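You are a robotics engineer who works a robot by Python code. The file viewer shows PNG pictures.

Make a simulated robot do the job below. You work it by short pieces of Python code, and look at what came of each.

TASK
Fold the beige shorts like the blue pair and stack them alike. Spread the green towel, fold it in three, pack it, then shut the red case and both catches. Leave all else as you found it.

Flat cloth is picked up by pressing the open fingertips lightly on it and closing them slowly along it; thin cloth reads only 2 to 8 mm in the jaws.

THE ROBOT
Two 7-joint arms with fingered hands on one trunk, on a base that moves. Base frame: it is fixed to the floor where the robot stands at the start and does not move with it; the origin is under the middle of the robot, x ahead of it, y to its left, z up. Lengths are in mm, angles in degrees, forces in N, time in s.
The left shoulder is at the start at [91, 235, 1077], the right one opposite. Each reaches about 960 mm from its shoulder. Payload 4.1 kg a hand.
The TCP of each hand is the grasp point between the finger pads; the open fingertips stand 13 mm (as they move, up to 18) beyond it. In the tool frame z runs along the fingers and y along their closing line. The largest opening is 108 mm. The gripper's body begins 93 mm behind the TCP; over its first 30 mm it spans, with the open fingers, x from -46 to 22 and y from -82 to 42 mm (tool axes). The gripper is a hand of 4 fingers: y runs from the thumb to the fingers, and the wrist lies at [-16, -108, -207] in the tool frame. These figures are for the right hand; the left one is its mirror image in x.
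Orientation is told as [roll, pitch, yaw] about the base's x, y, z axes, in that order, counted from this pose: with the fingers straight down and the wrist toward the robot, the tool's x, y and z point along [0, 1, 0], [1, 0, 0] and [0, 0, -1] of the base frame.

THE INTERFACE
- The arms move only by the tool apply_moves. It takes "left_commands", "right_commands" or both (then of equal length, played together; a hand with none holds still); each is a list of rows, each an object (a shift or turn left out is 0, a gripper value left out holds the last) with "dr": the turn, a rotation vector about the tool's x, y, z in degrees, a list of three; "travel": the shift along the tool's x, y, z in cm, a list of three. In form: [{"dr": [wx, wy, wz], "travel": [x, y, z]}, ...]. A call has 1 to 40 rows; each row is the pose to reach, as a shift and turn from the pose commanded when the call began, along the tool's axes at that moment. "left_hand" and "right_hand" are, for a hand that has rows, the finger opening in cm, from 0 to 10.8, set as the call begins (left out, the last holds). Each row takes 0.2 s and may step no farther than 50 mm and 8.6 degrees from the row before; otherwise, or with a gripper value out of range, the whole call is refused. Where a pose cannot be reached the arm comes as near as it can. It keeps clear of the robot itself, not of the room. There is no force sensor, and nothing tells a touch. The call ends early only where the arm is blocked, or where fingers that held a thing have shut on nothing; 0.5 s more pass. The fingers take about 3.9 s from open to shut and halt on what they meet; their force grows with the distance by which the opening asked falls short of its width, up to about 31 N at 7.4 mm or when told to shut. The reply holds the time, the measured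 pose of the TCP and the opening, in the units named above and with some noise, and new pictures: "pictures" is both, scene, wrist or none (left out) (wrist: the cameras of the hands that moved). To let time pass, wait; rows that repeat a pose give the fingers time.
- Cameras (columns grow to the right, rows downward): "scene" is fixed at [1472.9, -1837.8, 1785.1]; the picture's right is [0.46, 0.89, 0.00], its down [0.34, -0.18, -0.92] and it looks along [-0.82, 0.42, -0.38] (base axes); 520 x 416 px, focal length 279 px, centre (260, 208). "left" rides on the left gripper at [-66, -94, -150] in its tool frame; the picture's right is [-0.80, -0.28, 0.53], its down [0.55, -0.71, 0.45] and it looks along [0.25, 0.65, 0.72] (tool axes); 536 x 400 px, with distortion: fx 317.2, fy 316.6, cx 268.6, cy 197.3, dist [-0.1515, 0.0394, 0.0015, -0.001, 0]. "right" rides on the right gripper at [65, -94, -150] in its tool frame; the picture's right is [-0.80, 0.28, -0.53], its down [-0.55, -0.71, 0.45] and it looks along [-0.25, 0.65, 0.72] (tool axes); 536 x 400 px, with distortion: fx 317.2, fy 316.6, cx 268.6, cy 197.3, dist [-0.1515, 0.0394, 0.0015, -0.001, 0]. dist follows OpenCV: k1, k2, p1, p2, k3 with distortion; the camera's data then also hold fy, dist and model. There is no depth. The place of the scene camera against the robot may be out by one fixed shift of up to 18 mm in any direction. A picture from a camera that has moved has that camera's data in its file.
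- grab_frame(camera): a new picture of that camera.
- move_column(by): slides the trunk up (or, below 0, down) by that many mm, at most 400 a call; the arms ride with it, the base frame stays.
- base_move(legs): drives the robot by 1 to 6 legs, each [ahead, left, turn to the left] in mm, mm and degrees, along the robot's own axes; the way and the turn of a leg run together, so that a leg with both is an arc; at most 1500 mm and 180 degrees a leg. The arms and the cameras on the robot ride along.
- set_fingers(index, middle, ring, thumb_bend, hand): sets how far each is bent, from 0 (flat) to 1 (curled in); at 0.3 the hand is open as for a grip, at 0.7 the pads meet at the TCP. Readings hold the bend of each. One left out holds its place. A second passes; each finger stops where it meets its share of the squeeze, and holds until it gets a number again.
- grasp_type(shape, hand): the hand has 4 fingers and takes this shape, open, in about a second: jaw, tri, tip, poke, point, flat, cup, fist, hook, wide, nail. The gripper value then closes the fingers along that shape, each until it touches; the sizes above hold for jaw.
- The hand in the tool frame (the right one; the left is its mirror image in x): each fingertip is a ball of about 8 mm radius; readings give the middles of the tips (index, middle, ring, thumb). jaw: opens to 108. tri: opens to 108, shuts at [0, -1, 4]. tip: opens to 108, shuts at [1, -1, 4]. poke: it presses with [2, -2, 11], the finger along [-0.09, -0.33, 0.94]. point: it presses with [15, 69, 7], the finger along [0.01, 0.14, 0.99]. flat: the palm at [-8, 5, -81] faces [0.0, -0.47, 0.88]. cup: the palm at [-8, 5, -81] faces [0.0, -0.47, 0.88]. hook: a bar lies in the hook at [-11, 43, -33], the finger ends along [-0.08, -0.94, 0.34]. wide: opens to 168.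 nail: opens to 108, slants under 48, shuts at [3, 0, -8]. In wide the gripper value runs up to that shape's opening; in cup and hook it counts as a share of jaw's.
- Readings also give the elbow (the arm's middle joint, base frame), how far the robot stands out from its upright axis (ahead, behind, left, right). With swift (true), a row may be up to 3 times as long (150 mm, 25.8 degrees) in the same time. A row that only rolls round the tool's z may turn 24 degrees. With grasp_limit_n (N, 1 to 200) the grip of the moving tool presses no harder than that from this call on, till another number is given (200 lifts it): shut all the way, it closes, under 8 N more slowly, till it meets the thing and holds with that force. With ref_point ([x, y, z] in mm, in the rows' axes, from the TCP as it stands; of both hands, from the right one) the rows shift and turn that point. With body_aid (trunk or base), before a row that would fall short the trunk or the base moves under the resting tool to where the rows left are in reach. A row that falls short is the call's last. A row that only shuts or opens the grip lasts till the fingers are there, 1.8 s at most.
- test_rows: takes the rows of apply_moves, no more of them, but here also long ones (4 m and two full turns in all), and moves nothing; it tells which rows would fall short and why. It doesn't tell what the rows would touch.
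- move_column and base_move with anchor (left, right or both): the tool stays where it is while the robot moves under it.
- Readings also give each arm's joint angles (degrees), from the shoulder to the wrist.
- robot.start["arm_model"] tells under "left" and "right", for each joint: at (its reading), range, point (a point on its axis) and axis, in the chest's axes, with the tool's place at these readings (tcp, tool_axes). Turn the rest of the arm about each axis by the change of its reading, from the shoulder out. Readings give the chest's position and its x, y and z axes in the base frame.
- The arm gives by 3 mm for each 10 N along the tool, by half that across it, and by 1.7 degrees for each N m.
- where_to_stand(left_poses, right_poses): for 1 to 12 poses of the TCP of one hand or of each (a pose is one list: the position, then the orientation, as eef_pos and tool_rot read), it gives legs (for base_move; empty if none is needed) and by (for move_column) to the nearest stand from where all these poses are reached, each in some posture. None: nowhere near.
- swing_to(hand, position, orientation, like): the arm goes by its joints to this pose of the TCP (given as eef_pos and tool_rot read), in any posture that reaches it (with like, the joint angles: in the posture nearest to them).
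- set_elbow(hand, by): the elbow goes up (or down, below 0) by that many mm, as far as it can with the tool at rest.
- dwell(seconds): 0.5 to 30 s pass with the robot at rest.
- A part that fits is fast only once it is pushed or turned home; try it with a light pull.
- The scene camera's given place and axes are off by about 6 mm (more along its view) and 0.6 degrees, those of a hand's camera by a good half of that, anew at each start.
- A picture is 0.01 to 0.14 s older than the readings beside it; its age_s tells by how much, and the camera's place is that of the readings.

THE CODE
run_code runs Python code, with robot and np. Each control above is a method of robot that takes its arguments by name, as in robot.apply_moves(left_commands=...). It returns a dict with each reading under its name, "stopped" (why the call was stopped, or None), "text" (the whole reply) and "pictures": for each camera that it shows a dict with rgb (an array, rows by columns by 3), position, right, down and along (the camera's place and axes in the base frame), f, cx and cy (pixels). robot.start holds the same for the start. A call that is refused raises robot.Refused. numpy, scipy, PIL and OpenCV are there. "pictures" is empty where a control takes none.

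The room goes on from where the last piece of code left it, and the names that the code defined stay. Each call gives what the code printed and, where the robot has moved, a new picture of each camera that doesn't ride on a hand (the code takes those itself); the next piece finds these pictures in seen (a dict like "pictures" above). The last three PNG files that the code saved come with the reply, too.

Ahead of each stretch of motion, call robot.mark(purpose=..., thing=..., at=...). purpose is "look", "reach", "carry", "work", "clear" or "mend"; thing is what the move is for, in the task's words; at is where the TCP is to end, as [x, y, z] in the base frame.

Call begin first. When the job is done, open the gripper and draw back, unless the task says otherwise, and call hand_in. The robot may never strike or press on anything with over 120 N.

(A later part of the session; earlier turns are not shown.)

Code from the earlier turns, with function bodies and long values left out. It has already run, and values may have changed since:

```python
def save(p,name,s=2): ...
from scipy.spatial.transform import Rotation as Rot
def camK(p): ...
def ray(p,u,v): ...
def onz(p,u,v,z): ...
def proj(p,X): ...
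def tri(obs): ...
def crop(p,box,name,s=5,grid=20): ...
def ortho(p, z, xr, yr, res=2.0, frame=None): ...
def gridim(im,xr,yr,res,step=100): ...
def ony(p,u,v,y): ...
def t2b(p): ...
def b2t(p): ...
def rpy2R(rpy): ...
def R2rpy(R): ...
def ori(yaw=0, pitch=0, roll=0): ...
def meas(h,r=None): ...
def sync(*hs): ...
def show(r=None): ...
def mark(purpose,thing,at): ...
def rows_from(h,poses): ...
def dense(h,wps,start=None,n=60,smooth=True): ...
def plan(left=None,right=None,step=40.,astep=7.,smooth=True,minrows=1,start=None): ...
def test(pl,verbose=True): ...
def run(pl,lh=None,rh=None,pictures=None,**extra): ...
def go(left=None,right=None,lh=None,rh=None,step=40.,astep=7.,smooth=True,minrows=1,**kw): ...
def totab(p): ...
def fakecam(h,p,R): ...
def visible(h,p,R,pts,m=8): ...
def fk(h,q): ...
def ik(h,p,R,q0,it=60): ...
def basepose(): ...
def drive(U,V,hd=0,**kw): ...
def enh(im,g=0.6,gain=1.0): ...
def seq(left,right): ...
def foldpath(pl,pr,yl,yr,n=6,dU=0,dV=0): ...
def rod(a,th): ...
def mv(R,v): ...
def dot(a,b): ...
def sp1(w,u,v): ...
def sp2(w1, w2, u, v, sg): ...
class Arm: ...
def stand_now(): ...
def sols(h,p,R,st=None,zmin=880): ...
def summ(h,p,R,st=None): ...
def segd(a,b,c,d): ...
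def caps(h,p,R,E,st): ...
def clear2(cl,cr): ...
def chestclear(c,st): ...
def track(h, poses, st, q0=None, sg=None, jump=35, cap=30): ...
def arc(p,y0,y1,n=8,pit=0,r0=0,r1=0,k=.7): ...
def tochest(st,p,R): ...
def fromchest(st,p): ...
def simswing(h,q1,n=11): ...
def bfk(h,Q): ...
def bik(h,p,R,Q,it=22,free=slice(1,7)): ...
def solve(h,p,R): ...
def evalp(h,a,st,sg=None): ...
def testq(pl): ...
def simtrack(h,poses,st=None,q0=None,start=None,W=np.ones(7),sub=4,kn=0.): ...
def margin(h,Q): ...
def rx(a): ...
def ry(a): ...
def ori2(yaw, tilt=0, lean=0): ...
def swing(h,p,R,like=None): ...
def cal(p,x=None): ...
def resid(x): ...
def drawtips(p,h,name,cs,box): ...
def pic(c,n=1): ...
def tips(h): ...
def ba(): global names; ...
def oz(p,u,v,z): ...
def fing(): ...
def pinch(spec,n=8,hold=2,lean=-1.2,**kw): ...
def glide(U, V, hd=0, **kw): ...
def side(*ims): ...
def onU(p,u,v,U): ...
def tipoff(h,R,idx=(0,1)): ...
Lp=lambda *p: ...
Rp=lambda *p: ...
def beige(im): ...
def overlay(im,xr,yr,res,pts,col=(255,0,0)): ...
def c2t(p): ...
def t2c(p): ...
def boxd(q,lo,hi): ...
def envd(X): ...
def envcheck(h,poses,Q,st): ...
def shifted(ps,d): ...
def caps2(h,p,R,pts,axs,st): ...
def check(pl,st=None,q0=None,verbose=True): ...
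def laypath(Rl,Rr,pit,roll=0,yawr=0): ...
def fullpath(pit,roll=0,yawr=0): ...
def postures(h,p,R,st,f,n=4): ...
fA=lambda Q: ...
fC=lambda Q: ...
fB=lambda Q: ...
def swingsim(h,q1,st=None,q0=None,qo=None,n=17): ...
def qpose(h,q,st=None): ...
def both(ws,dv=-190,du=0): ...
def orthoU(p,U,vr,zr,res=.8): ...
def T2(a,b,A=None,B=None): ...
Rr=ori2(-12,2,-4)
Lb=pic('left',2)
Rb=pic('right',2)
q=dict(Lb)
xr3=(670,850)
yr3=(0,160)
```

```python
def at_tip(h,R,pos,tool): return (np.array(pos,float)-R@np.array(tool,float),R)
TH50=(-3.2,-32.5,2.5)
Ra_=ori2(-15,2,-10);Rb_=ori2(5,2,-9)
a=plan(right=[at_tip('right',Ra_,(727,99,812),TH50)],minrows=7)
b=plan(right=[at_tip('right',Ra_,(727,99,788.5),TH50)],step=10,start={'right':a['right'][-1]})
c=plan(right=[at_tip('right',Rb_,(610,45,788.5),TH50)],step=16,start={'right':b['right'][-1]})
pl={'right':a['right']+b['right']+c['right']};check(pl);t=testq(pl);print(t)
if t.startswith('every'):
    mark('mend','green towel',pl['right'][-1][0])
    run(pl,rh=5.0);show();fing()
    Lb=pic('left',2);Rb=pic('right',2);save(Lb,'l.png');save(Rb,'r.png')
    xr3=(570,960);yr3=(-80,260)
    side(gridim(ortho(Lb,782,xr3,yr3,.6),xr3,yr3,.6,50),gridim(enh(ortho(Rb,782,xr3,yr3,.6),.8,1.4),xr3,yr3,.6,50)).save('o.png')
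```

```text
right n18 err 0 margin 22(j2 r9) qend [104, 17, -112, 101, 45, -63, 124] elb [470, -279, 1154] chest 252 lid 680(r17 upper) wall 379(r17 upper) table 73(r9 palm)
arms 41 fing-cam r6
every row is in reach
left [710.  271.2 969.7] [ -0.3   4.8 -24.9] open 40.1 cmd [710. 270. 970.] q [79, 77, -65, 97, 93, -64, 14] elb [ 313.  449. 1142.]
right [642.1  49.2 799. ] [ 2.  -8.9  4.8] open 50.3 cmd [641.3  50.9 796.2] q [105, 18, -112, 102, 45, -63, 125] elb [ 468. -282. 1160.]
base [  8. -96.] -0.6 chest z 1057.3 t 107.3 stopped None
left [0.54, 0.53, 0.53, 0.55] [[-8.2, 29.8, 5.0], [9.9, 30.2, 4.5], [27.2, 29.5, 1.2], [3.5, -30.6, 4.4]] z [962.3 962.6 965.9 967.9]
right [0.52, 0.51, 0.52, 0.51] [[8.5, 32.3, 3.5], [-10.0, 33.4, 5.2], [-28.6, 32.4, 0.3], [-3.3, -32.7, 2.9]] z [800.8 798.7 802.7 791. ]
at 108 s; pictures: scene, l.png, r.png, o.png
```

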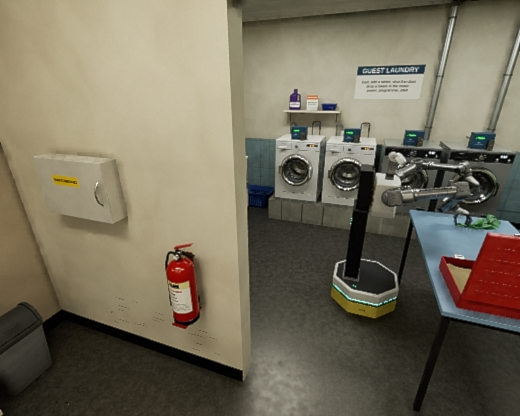

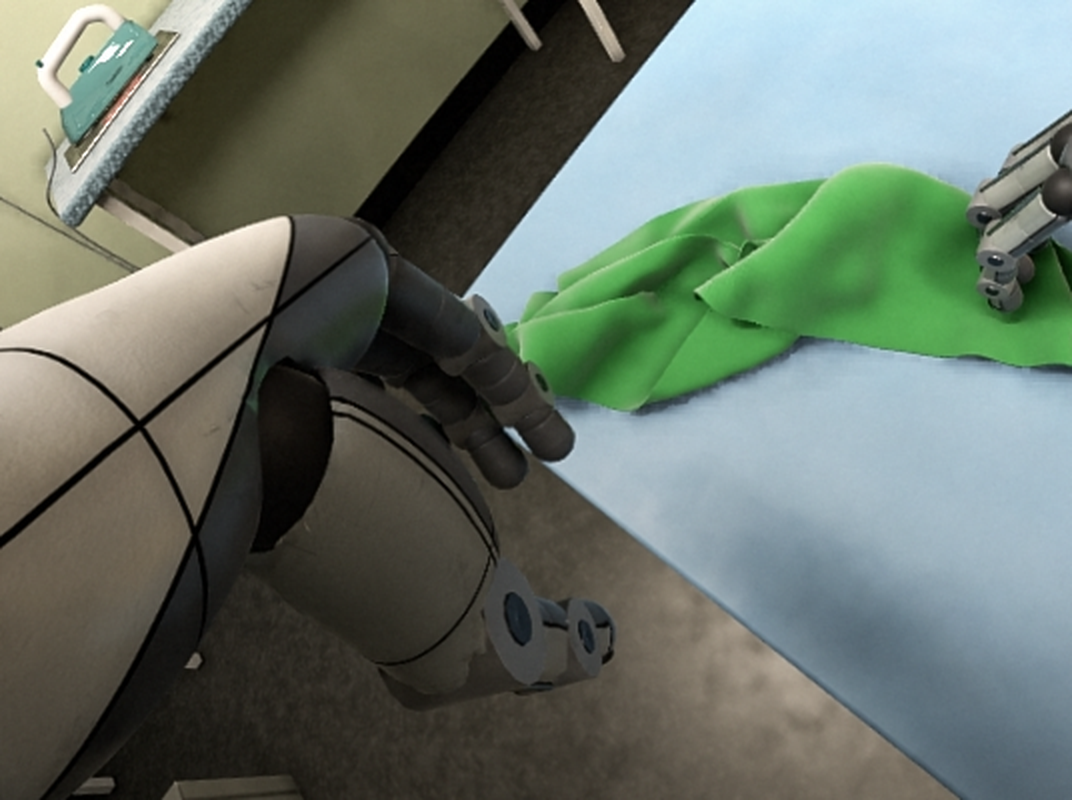

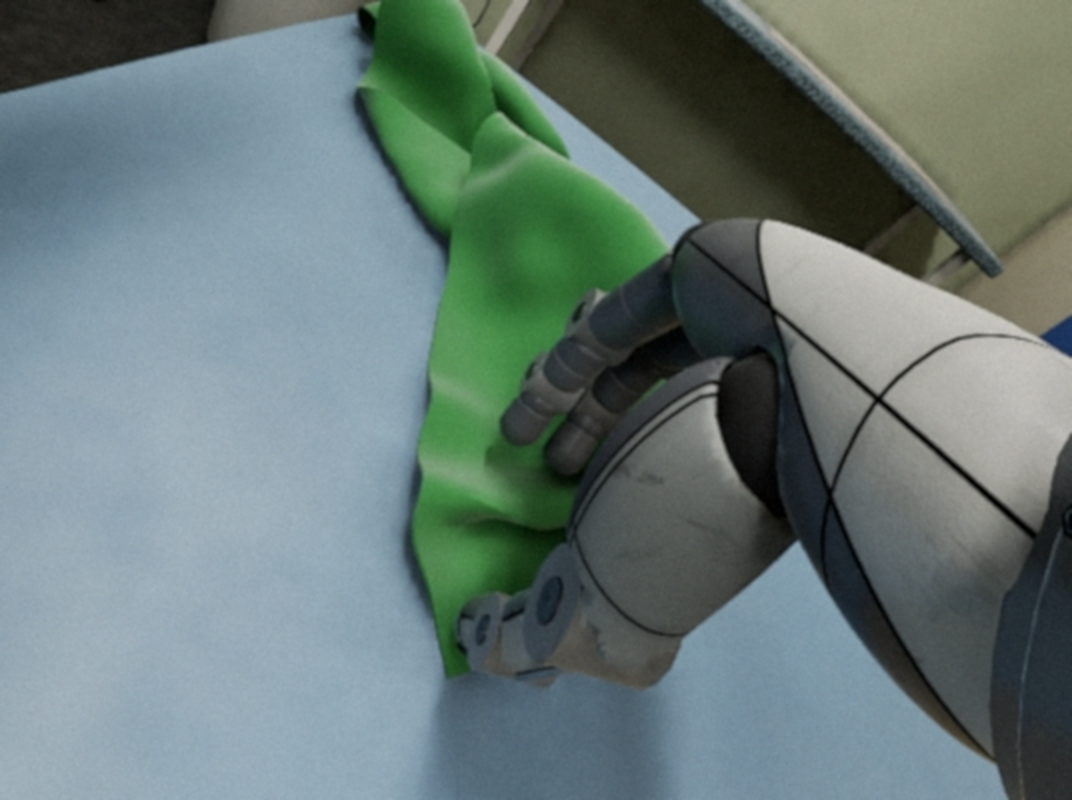

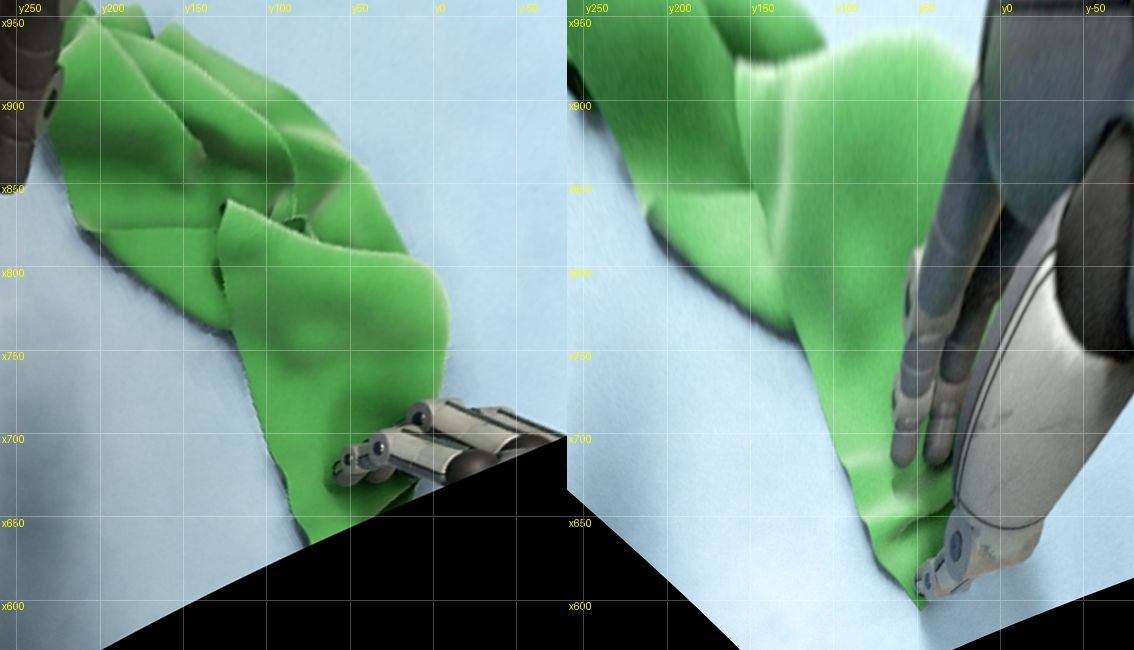

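```python
Rr=ori2(5,2,-2.3)
mark('mend','green towel',(650,52,788))
go(right=[((642.5,51,787.5),Rr)],step=5,astep=3.5);show();fing()
pinch({'right':8},n=8,hold=2,lean=0);show();fing()
Rb=pic('right',2)
q=dict(Rb);q['rgb']=enh(Rb['rgb'],.7,1.5);crop(q,(170,160,350,360),'b.png',s=5)
```

```text
left [709.6 271.4 969.6] [ -0.2   4.8 -24.9] open 40.1 cmd [710. 270. 970.] q [79, 77, -65, 97, 92, -64, 14] elb [ 313.  449. 1142.]
right [643.8  49.5 794.8] [ 1.9 -2.1  4.8] open 50.3 cmd [642.5  51.  787.5] q [105, 18, -111, 99, 54, -58, 118] elb [ 468. -279. 1165.]
base [  8. -96.] -0.6 chest z 1058.6 t 108.4 stopped None
left [0.54, 0.53, 0.53, 0.55] [[-8.2, 29.8, 5.0], [9.9, 30.2, 4.5], [27.2, 29.5, 1.2], [3.5, -30.6, 4.4]] z [962.2 962.6 965.8 967.8]
right [0.52, 0.51, 0.52, 0.5] [[8.5, 32.3, 3.5], [-10.0, 33.4, 5.2], [-28.6, 32.4, 0.3], [-3.3, -32.7, 2.9]] z [792.8 790.5 794.7 790.6]
left [709.5 271.4 969.9] [ -0.2   4.8 -24.9] open 40.1 cmd [710. 270. 970.] q [79, 77, -65, 97, 93, -64, 14] elb [ 314.  448. 1142.]
right [649.9  50.8 794.2] [ 2.  -1.7  4.9] open 12.8 cmd [650.5  51.7 787.5] q [105, 18, -111, 97, 55, -57, 116] elb [ 467. -277. 1163.]
base [  8. -96.] -0.6 chest z 1058.4 t 110.8 stopped None
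left [0.54, 0.53, 0.53, 0.55] [[-8.2, 29.8, 5.0], [9.9, 30.2, 4.5], [27.2, 29.5, 1.2], [3.5, -30.6, 4.4]] z [962.5 962.9 966.1 968.1]
right [0.71, 0.71, 0.72, 0.55] [[8.8, -0.4, 4.4], [-10.2, 1.8, 4.2], [-28.2, -0.2, -0.2], [-4.2, -36.2, 3.5]] z [790.1 789.7 793.4 789.5]
at 112 s; pictures: scene, b.png
```

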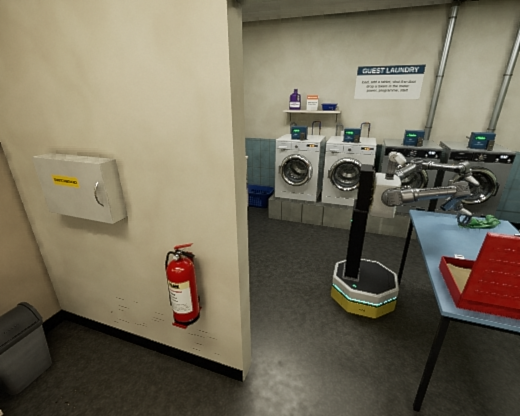

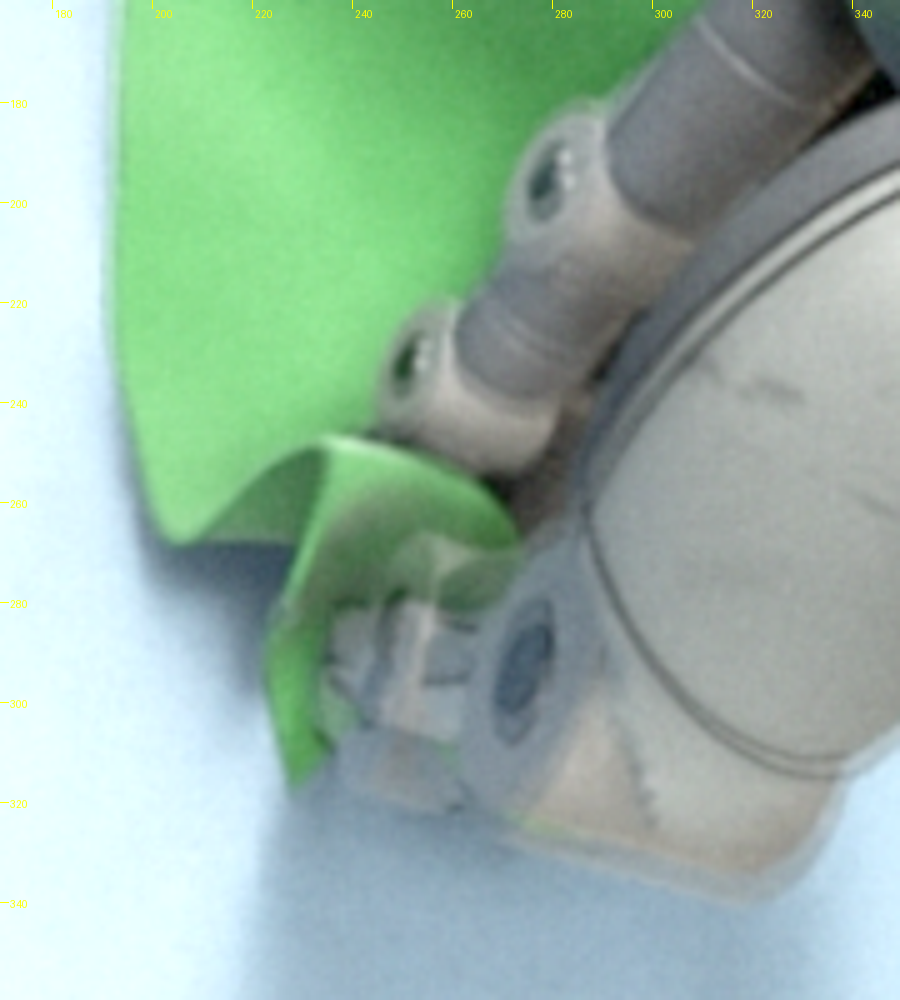

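```python
mark('mend','green towel',(648,52,792))
go(right=[((647,51.5,792),Rr)],minrows=3);show();fing()
Rb=pic('right',1)
q=dict(Rb);q['rgb']=enh(np.asarray(Rb['rgb'],float),.7,1.5);crop(q,(170,160,350,360),'b.png',s=5)
```

```text
left [710.  271.5 969.5] [ -0.3   4.8 -24.9] open 40.1 cmd [710. 270. 970.] q [79, 77, -65, 97, 93, -64, 15] elb [ 313.  449. 1142.]
right [647.9  49.8 794. ] [ 1.9 -2.5  4.9] open 0.0 cmd [647.   51.5 792. ] q [105, 18, -111, 98, 54, -58, 118] elb [ 468. -279. 1163.]
base [  8. -96.] -0.6 chest z 1058.3 t 112.7 stopped None
left [0.54, 0.53, 0.53, 0.55] [[-8.2, 29.8, 5.0], [9.9, 30.2, 4.5], [27.2, 29.5, 1.2], [3.5, -30.6, 4.4]] z [962.1 962.4 965.7 967.7]
right [0.72, 0.72, 0.72, 0.6] [[8.9, -3.4, 3.0], [-8.5, -0.3, 3.9], [-28.2, -0.2, -0.2], [-0.1, -17.4, 2.2]] z [791.2 789.8 793.3 791. ]
at 113 s; pictures: scene, b.png
```

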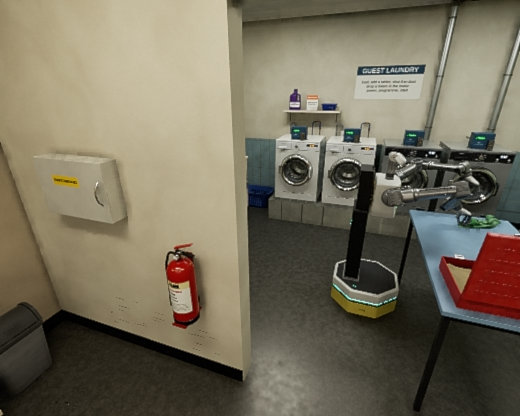

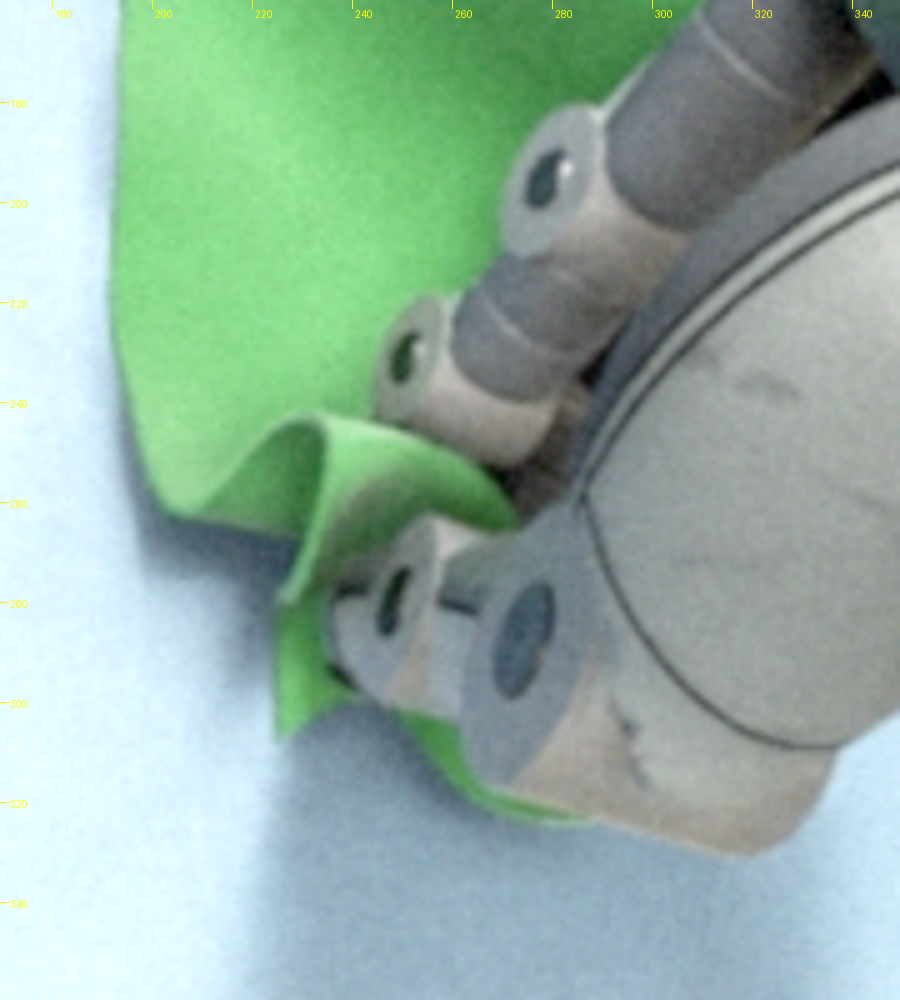

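```python
Rl=rx(-35)@ori(-70)
a=plan(left=[((708,272,972),ori(-28,5))],right=[((648,50,830),Rr)],step=12)
b=plan(left=[((690,262,1000),rx(-15)@ori(-50)),((650,240,1030),Rl)],right=[((670,-30,1080),ori(8,-20)),((670,-130,1330),ori(15,-45))],step=28,start={h:a[h][-1] for h in a})
pb={h:a[h]+b[h] for h in a};check(pb);t=testq(pb);print(t)
if t.startswith('every'):
    mark('work','green towel',(670,-130,1330))
    run(pb);show();fing()
    Lb=pic('left');Rb=pic('right');save(Lb,'l.png');save(Rb,'r.png')
    S=pic('scene',3);crop(S,(420,140,520,260),'a.png',s=8)
```

```text
left n24 err 0 margin 15(j5 r23) qend [60, 78, -37, 79, 149, -72, -50] elb [292, 471, 1086] chest 378 lid 1137(r0 upper) wall 797(r0 upper) table 254(r0 palm)
right n24 err 0 margin 29(j4 r18) qend [135, 62, -101, 112, 48, -51, 94] elb [299, -503, 1359] chest 230 lid 517(r23 upper) wall 383(r0 upper) table 82(r0 palm)
arms 151 cam-cam r4
every row is in reach
left [ 649.3  238.8 1030.1] [-13.7 -32.7 -66. ] open 40.1 cmd [ 650.  240. 1030.] q [61, 78, -37, 80, 149, -72, -50] elb [ 288.  473. 1088.]
right [ 669.5 -131.6 1329.8] [ -0.4 -44.9  15.1] open 0.0 cmd [ 670. -130. 1330.] q [136, 63, -101, 114, 48, -52, 94] elb [ 294. -507. 1361.]
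base [  8. -96.] -0.6 chest z 1058.0 t 118.8 stopped None
left [0.54, 0.53, 0.53, 0.55] [[-8.2, 29.8, 5.0], [9.9, 30.2, 4.5], [27.2, 29.5, 1.2], [3.5, -30.6, 4.4]] z [1043.7 1040.8 1039.6 1009.3]
right [0.72, 0.71, 0.72, 0.62] [[7.4, -2.3, 3.9], [-8.9, -0.1, 5.1], [-28.2, -0.2, -0.2], [0.5, -16.5, 1.4]] z [1325.4 1326.2 1329.9 1317.2]
at 122 s; pictures: scene, l.png, r.png, a.png
```

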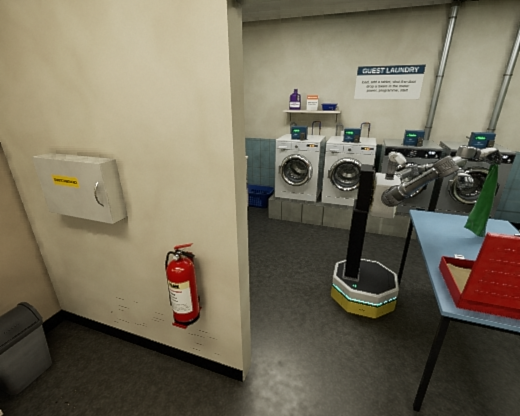

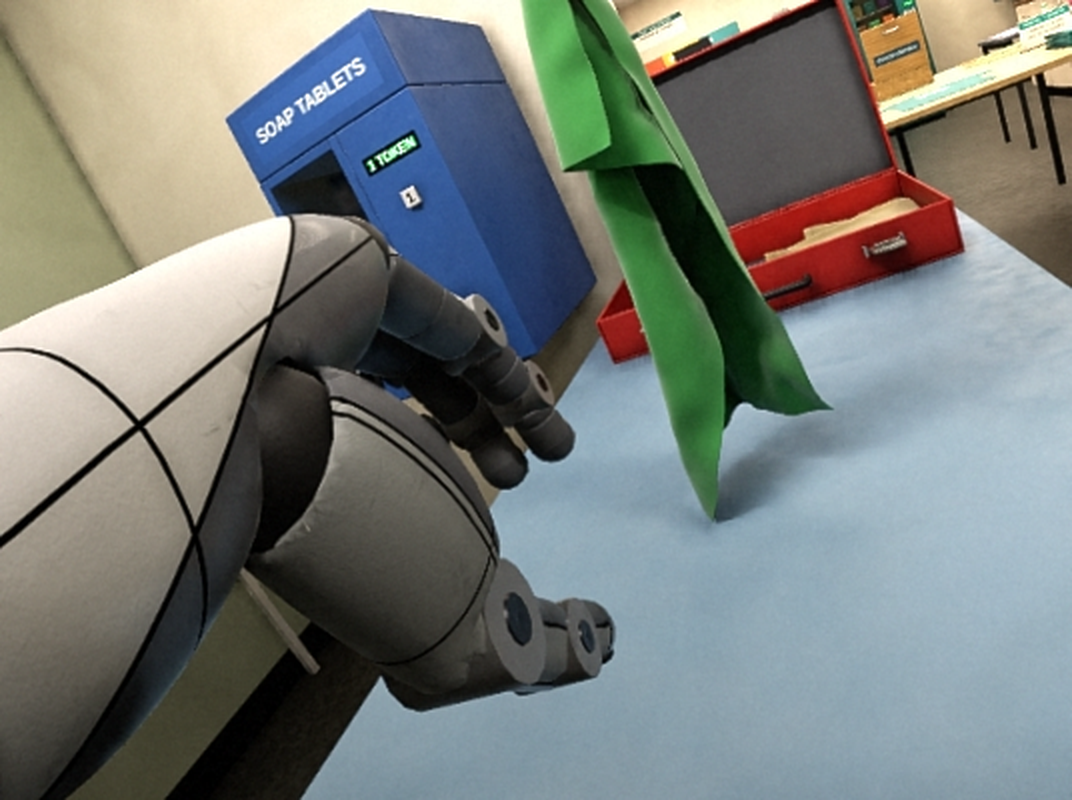

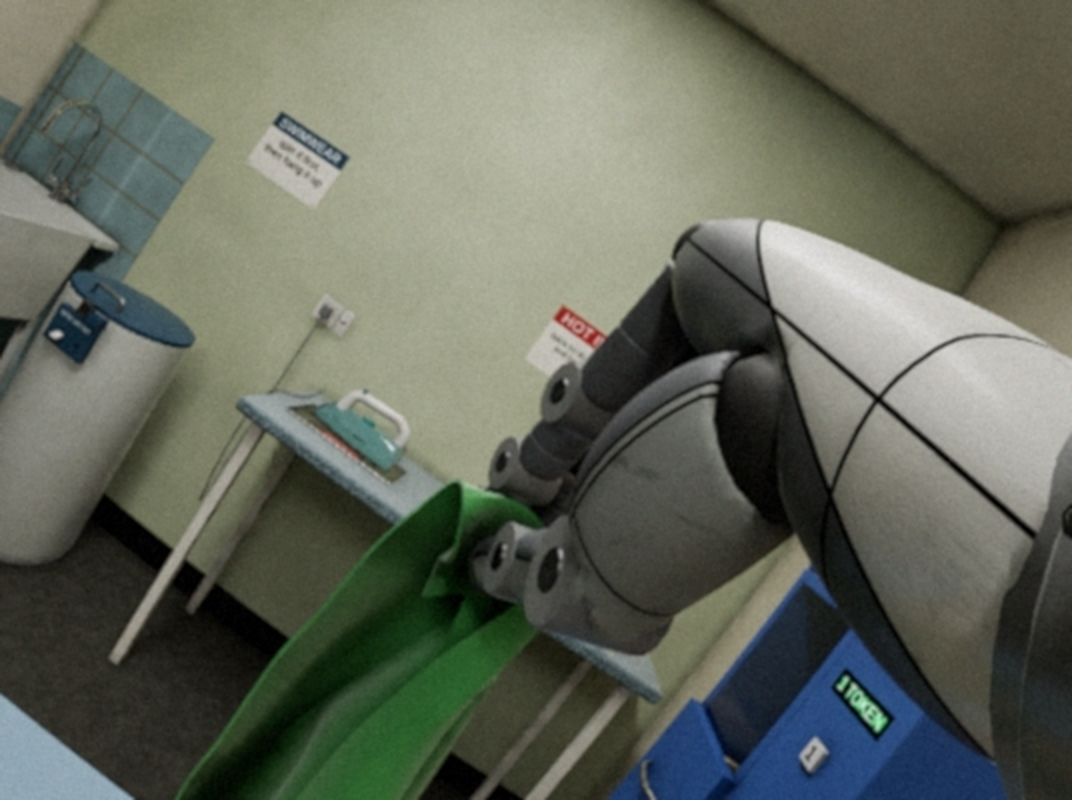

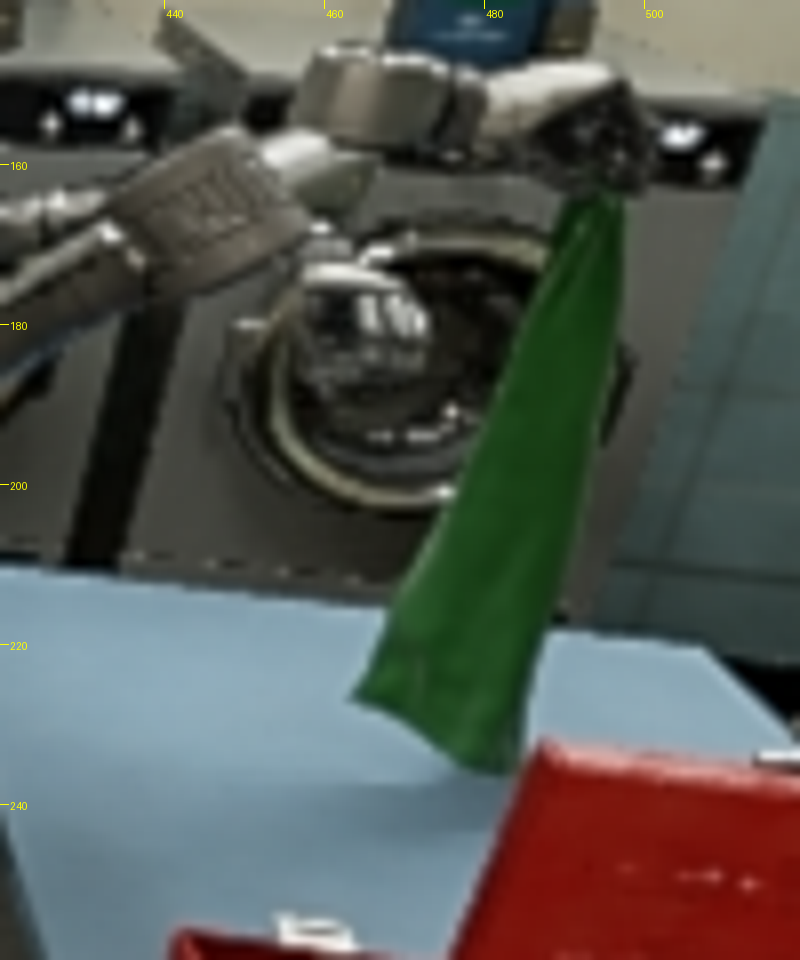

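```python
Lh=pic('left',4);Rh=pic('right',4)
q=dict(Lh);q['rgb']=enh(Lh['rgb'],.7,1.3);crop(q,(245,0,375,130),'a.png',s=8)
q=dict(Rh);q['rgb']=enh(Rh['rgb'],.6,1.8);crop(q,(70,225,300,400),'b.png',s=5)
def onV(p,u,v,V):
    c,r=ray(p,u,v); return c+r*(V-c[1])/r[1]
for uv in((281.5,85),(305,73),(339,82),(358,260),(416,204)): print(uv,[onV(Lh,*uv,V).round() for V in(-50,-90,-130)])
print(onz(Lh,358,260,782),Lh['position'])
```

```text
(281.5, 85) [array([ 696.,  -50., 1115.]), array([ 709.,  -90., 1115.]), array([ 722., -130., 1115.])]
(305, 73) [array([ 661.,  -50., 1116.]), array([ 670.,  -90., 1117.]), array([ 679., -130., 1117.])]
(339, 82) [array([ 624.,  -50., 1088.]), array([ 630.,  -90., 1086.]), array([ 636., -130., 1084.])]
(358, 260) [array([694., -50., 820.]), array([706., -90., 792.]), array([ 719., -130.,  765.])]
(416, 204) [array([583., -50., 893.]), array([585., -90., 872.]), array([ 587., -130.,  851.])]
[ 710.96188629 -104.77329444  782.        ] [ 560.89354011  373.80038486 1113.65325925]
at 122 s; pictures: a.png, b.png
```

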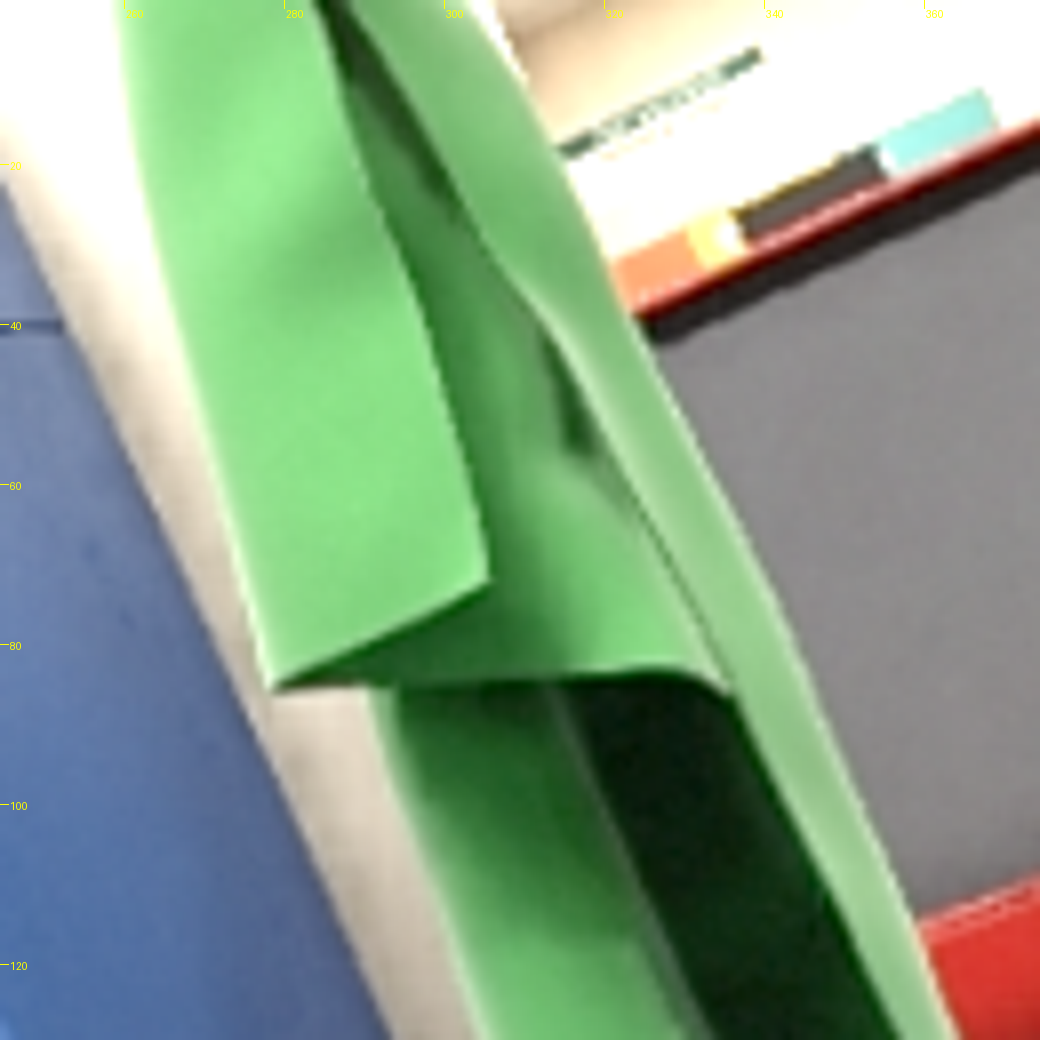

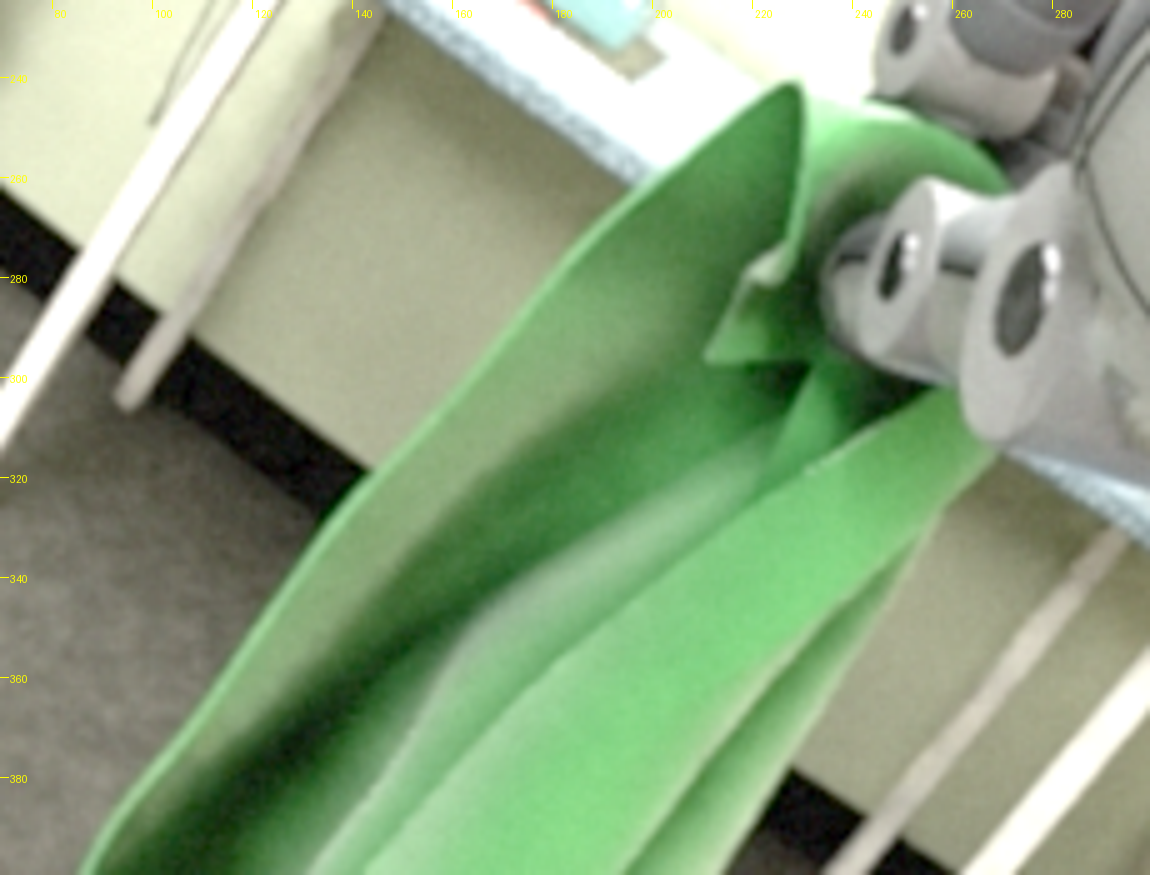

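```python
def frame(z,y):
    z=np.array(z,float);z/=np.linalg.norm(z);y=np.array(y,float);y-=z*(y@z);y/=np.linalg.norm(y);return np.stack([np.cross(y,z),y,z],1)
def shake(a,down=0,roll=0):
    a=np.radians(a);d=np.radians(down)
    return frame([np.cos(a)*np.cos(d),-np.sin(a)*np.cos(d),-np.sin(d)],[np.sin(a),np.cos(a),0])@Rot.from_euler('z',roll,degrees=True).as_matrix()
for a,dn,ro in((40,0,0),(40,15,0),(40,15,20),(25,15,0)):
    R=shake(a,dn,ro);B=np.array([678,-60,1135.])
    pl=plan(left=[(B-R[:,2]*95,R),(B,R)],step=40,astep=8);print(a,dn,ro,R2rpy(R).round());check(pl)
    print(visible('left',B-R[:,2]*95,R,[(665,-60,1117),(700,-60,1115),(630,-100,1090)]),proj(fakecam('left',B-R[:,2]*95,R),[(665,-60,1117),(700,-60,1115),(630,-100,1090)]).round())
```

```text
40 0 0 [-90.   0.  50.]
left n17 err 129 margin 0(j5 r12) qend [138, 67, -140, 140, 164, 70, 46] elb [290, 344, 1345] chest 200 lid 942(r16 fing) wall 638(r16 palm) table 254(r14 palm)
arms 129 cam-cam r16
[ True  True False] [[312. 312.]
 [314. 295.]
 [306. 393.]]
40 15 0 [-75.   0.  50.]
left n17 err 120 margin 0(j5 r13) qend [144, 64, -146, 136, 164, 59, 47] elb [277, 326, 1369] chest 211 lid 944(r16 fing) wall 649(r16 palm) table 270(r0 upper)
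arms 92 cam-cam r16
[ True  True False] [[313. 314.]
 [321. 294.]
 [312. 393.]]
40 15 20 [-74. -19.  45.]
left n15 err 123 margin 1(j5 r14) qend [146, 67, -146, 137, 163, 60, 33] elb [260, 337, 1371] chest 204 lid 946(r14 fing) wall 646(r14 cam) table 270(r0 upper)
arms 118 cam-cam r14
[ True  True False] [[320. 319.]
 [320. 301.]
 [346. 398.]]
25 15 0 [-75.   0.  65.]
left n18 err 154 margin 0(j5 r13) qend [144, 70, -147, 141, 164, 63, 38] elb [260, 356, 1356] chest 203 lid 923(r17 cam) wall 625(r17 palm) table 270(r0 upper)
arms 67 cam-cam r16
[ True  True False] [[310. 311.]
 [325. 298.]
 [296. 389.]]
at 122 s; pictures: none, as the robot has not moved
```

```python
st=stand_now()
for B in((678,-60,1135),(760,-100,1135)):
  print('B',B)
  for a,dn,ro in((0,0,0),(30,0,0),(30,30,0),(60,0,0),(90,0,0),(90,35,0),(90,55,0),(30,0,180),(60,0,180),(90,20,180),(60,30,60),(60,30,90)):
    Q,E,mg=sols('left',B,shake(a,dn,ro),st)
    o=''
    for nm,k in(('C+',(Q[:,5]<0)&(Q[:,4]>-60)),('C-',(Q[:,5]<0)&(Q[:,4]<=-60)),('P',Q[:,5]>0)) if len(Q) else []:
        k=np.where(k)[0]
        if len(k): i=k[mg[k].argmax()];o+=' %s m%d %s z%d'%(nm,mg[i],Q[i].round().astype(int).tolist(),E[i,2])
    print(a,dn,ro,o)
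```

```text
B (678, -60, 1135)
0 0 0  C+ m16 [140, 21, -131, 117, 67, -98, -119] z1360 P m18 [140, 18, -124, 95, -112, 96, 40] z1357
30 0 0  C+ m15 [112, 49, -110, 128, 15, -98, -145] z1249 P m23 [140, 34, -124, 117, -141, 81, 46] z1381
30 30 0  C+ m13 [144, 44, -130, 126, 55, -65, -158] z1399 P m38 [132, 48, -104, 106, -117, 75, -7] z1355
60 0 0  C+ m21 [116, 63, -123, 122, -16, -55, -133] z1266 P m9 [52, 38, -15, 119, -155, 64, -56] z911
90 0 0  C+ m28 [60, 59, -49, 115, 36, -17, 138] z1009 C- m46 [100, 69, -95, 98, -109, -12, -53] z1204 P m48 [52, 45, -22, 96, -93, 34, -107] z933
90 35 0  C+ m31 [64, 39, -20, 113, 63, -78, 88] z982 C- m8 [144, 53, -137, 98, -155, -12, 3] z1391 P m53 [72, 52, -32, 91, -98, 62, -110] z1059
90 55 0  C+ m34 [84, 53, -45, 109, 74, -75, 88] z1124 P m57 [100, 60, -69, 86, -84, 58, -115] z1211
30 0 180  C+ m23 [72, 66, -60, 121, 55, -5, -51] z1085 C- m30 [120, 67, -116, 101, -114, -29, 141] z1285 P m45 [52, 35, -12, 98, -87, 50, 67] z906
60 0 180  C+ m33 [60, 41, -14, 93, 130, -65, -129] z967 C- m10 [124, 50, -136, 74, -123, -77, 159] z1304 P m59 [76, 58, -67, 85, 0, 55, 1] z1079
90 20 180  C+ m4 [92, 37, -45, 43, 154, -110, -145] z1143 P m5 [100, 39, -104, 40, 12, 109, 2] z1167
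60 30 60  C+ m30 [80, 68, -75, 113, -17, -21, 139] z1119 P m38 [60, 54, -27, 106, -123, 32, -131] z1002
60 30 90  C+ m30 [64, 61, -51, 114, 37, -6, 51] z1033 C- m41 [100, 70, -89, 97, -123, -18, -128] z1207 P m43 [64, 59, -50, 101, -30, 8, 116] z1028
B (760, -100, 1135)
0 0 0  C+ m16 [132, 16, -130, 96, 64, -94, -130] z1310 C- m13 [64, -10, -25, 74, -61, -95, 145] z897 P m22 [132, 14, -122, 75, -117, 92, 28] z1307
30 0 0  C+ m29 [116, 40, -116, 110, 19, -85, -142] z1262 P m21 [132, 30, -120, 98, -143, 74, 36] z1340
30 30 0  C+ m12 [88, 34, -62, 103, 28, -102, 155] z1102 P m42 [124, 40, -99, 87, -119, 73, -17] z1315
60 0 0  C+ m33 [108, 54, -113, 105, -13, -47, -136] z1228 P m6 [60, 35, -23, 102, -158, 54, -55] z944
90 0 0  C+ m45 [68, 49, -53, 99, 50, -14, 122] z1018 C- m43 [104, 56, -100, 80, -120, -17, -36] z1214 P m50 [60, 36, -26, 77, -86, 33, -122] z946
90 35 0  C+ m49 [76, 42, -38, 95, 69, -61, 85] z1055 C- m9 [136, 41, -136, 78, -154, -19, 6] z1363 P m51 [84, 48, -50, 71, -86, 50, -120] z1111
90 55 0  C+ m54 [100, 49, -70, 90, 83, -57, 82] z1200 P m47 [96, 45, -59, 65, -90, 63, -125] z1175
30 0 180  C+ m39 [60, 35, -24, 104, 80, -41, -94] z946 C- m23 [120, 52, -121, 82, -113, -36, 148] z1289 P m62 [64, 40, -34, 81, -65, 35, 49] z977
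60 0 180  C+ m33 [68, 23, -1, 72, 112, -82, -132] z971 C- m3 [116, 37, -135, 48, -120, -84, 169] z1253 P m51 [88, 47, -84, 63, 14, 64, -7] z1115
90 20 180 
60 30 60  C+ m45 [76, 53, -65, 98, -1, -18, 115] z1068 C- m26 [116, 55, -120, 88, -65, -26, -145] z1269 P m43 [76, 52, -50, 88, -119, 17, -128] z1074
60 30 90  C+ m45 [60, 34, -23, 99, 75, -34, -4] z943 C- m43 [108, 56, -103, 77, -118, -28, -124] z1234 P m58 [72, 49, -58, 86, -9, 10, 94] z1039
at 122 s; pictures: none, as the robot has not moved
```

```python
R=shake(62,38);B=np.array([678,-60,1135.]);pre=B-R[:,2]*100+[0,0,0]
print(pre,fakecam('left',pre,R)['position'],visible('left',pre,R,[(665,-60,1117),(700,-60,1115),(630,-100,1090)]),proj(fakecam('left',pre,R),[(665,-60,1117),(700,-60,1115),(630,-100,1090)]).round())
pl=plan(left=[(pre,R)],step=40,astep=8);check(pl);t=testq(pl);print(t)
```

```text
[ 641.005136      9.5772198  1196.56614753] [ 521.15540789   34.08558549 1340.979141  ] [ True  True  True] [[325. 319.]
 [326. 287.]
 [351. 383.]]
left n12 err 0 margin 14(j5 r0) qend [103, 76, -72, 128, 64, -63, 135] elb [320, 413, 1231] chest 250 lid 1030(r11 fing) wall 774(r11 palm) table 268(r0 upper)
arms 99 cam-cam r11
every row is in reach
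at 122 s; pictures: scene
```

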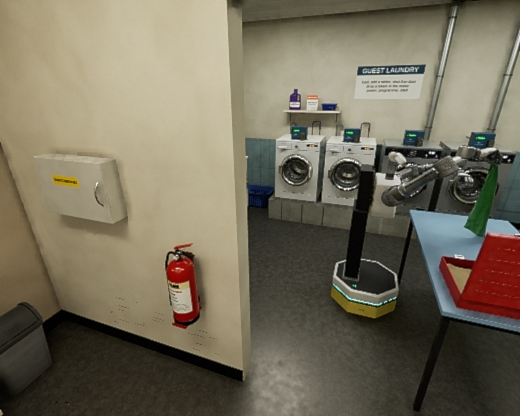

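```python
mark('reach','green towel',pre)
run(pl,lh=6.0);show()
Li=pic('left',3);save(Li,'l.png')
q=dict(Li);q['rgb']=enh(Li['rgb'],.7,1.3);crop(q,(250,180,470,400),'a.png',s=5)
```

```text
left [ 640.2    8.4 1197.2] [-52.2   0.   27.9] open 59.7 cmd [ 641.     9.6 1196.6] q [100, 74, -67, 128, 63, -66, 135] elb [ 325.  413. 1222.]
right [ 669.  -131.2 1329.8] [ -0.4 -44.9  15.1] open 0.0 cmd [ 670. -130. 1330.] q [136, 63, -101, 113, 48, -52, 94] elb [ 294. -506. 1362.]
base [  8. -96.] -0.6 chest z 1058.0 t 125.2 stopped None
at 126 s; pictures: scene, l.png, a.png
```

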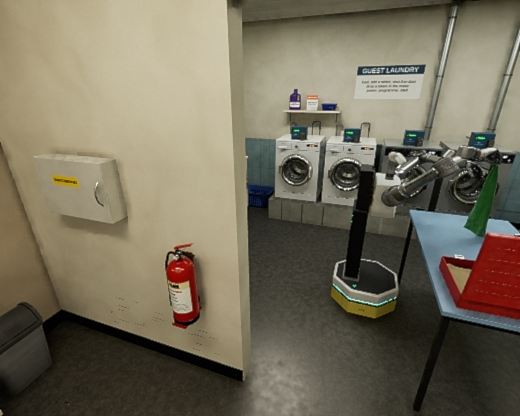

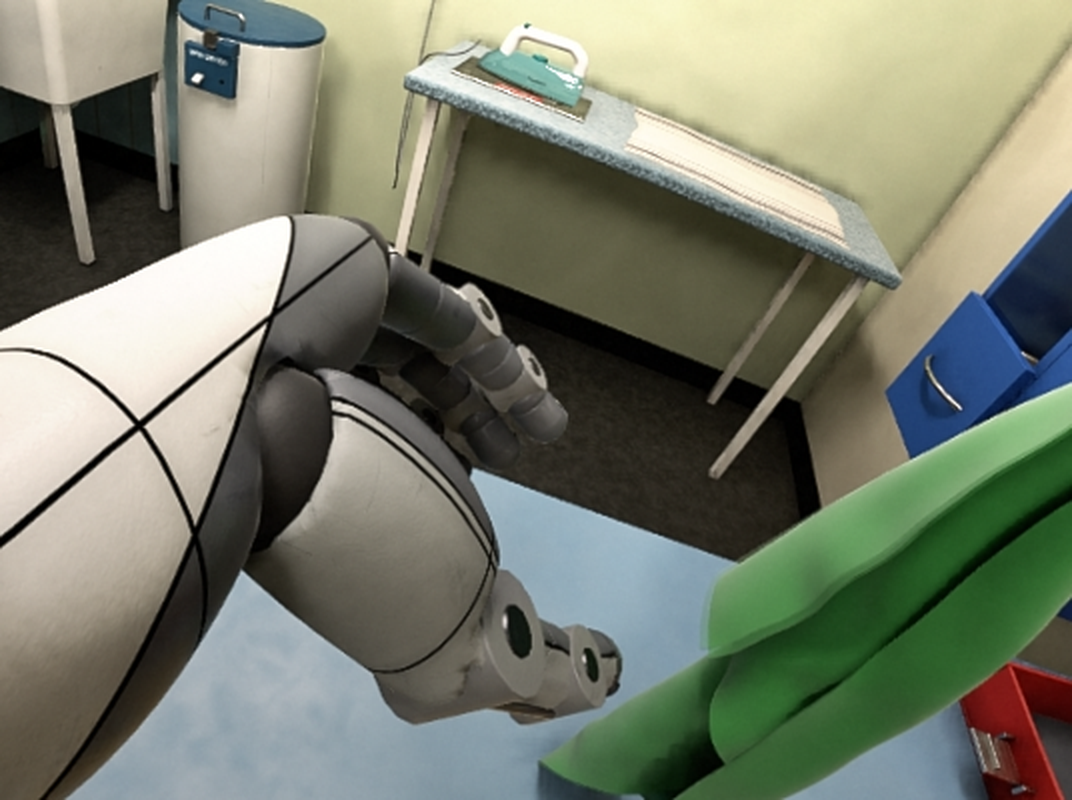

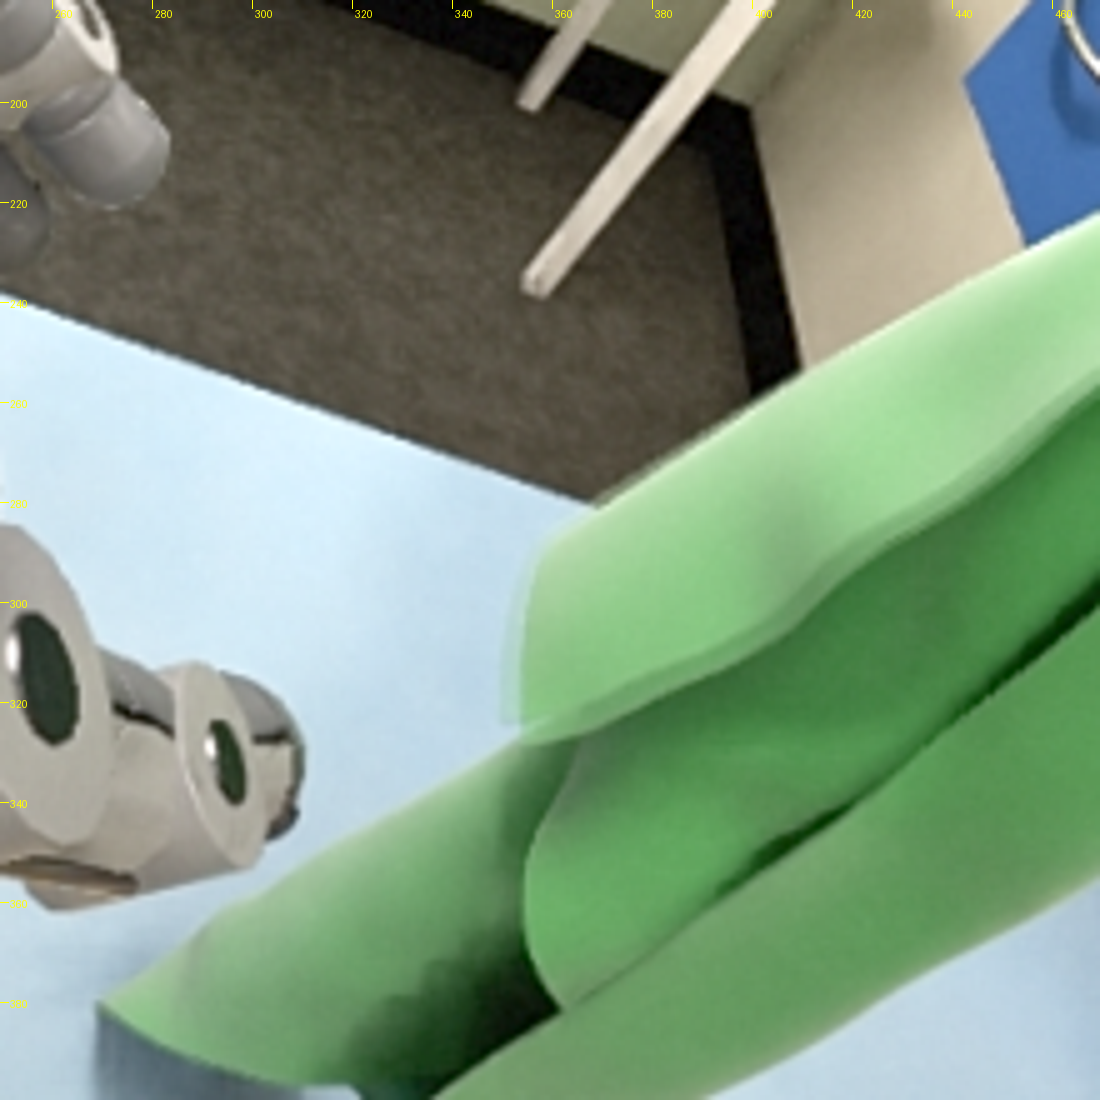

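```python
print('B',tri([(Lh,305.5,72),(Li,353,326)]));print('fold',tri([(Lh,279,85),(Li,358,288)]));print('back',tri([(Lh,335,86),(Li,362,382)]))
print('back mid',[tri([(Lh,u,84),(Li,355,355)]) for u in(310,320,328)])
print('tip',tri([(Lh,358,260),(Li,269,380)]))
Lj=pic('left');crop(Lj,(300,220,470,400),'a.png',s=5)
```

```text
B (array([ 667.97550678,  -86.50162182, 1117.56220861]), [0.11476901556393031, 0.11476901556412124])
fold (array([ 712.35380171,  -92.92653634, 1115.97860143]), [1.4763579141243781, 1.4763579141242598])
back (array([ 640.88722128, -116.2634686 , 1080.85938447]), [1.1461777375614082, 1.146177737561571])
back mid [(array([ 663.96336009, -100.57925144, 1096.08844338]), [8.44190520366161, 8.441905203661332]), (array([ 657.66099421, -102.37167022, 1092.858376  ]), [1.1680798184529857, 1.168079818452991]), (array([ 652.41996736, -103.23158423, 1090.53107821]), [4.630927608977563, 4.6309276089776485])]
tip (array([ 721.28249804, -112.26901082,  779.13193289]), [8.272693989100366, 8.272693989100349])
at 126 s; pictures: a.png
```

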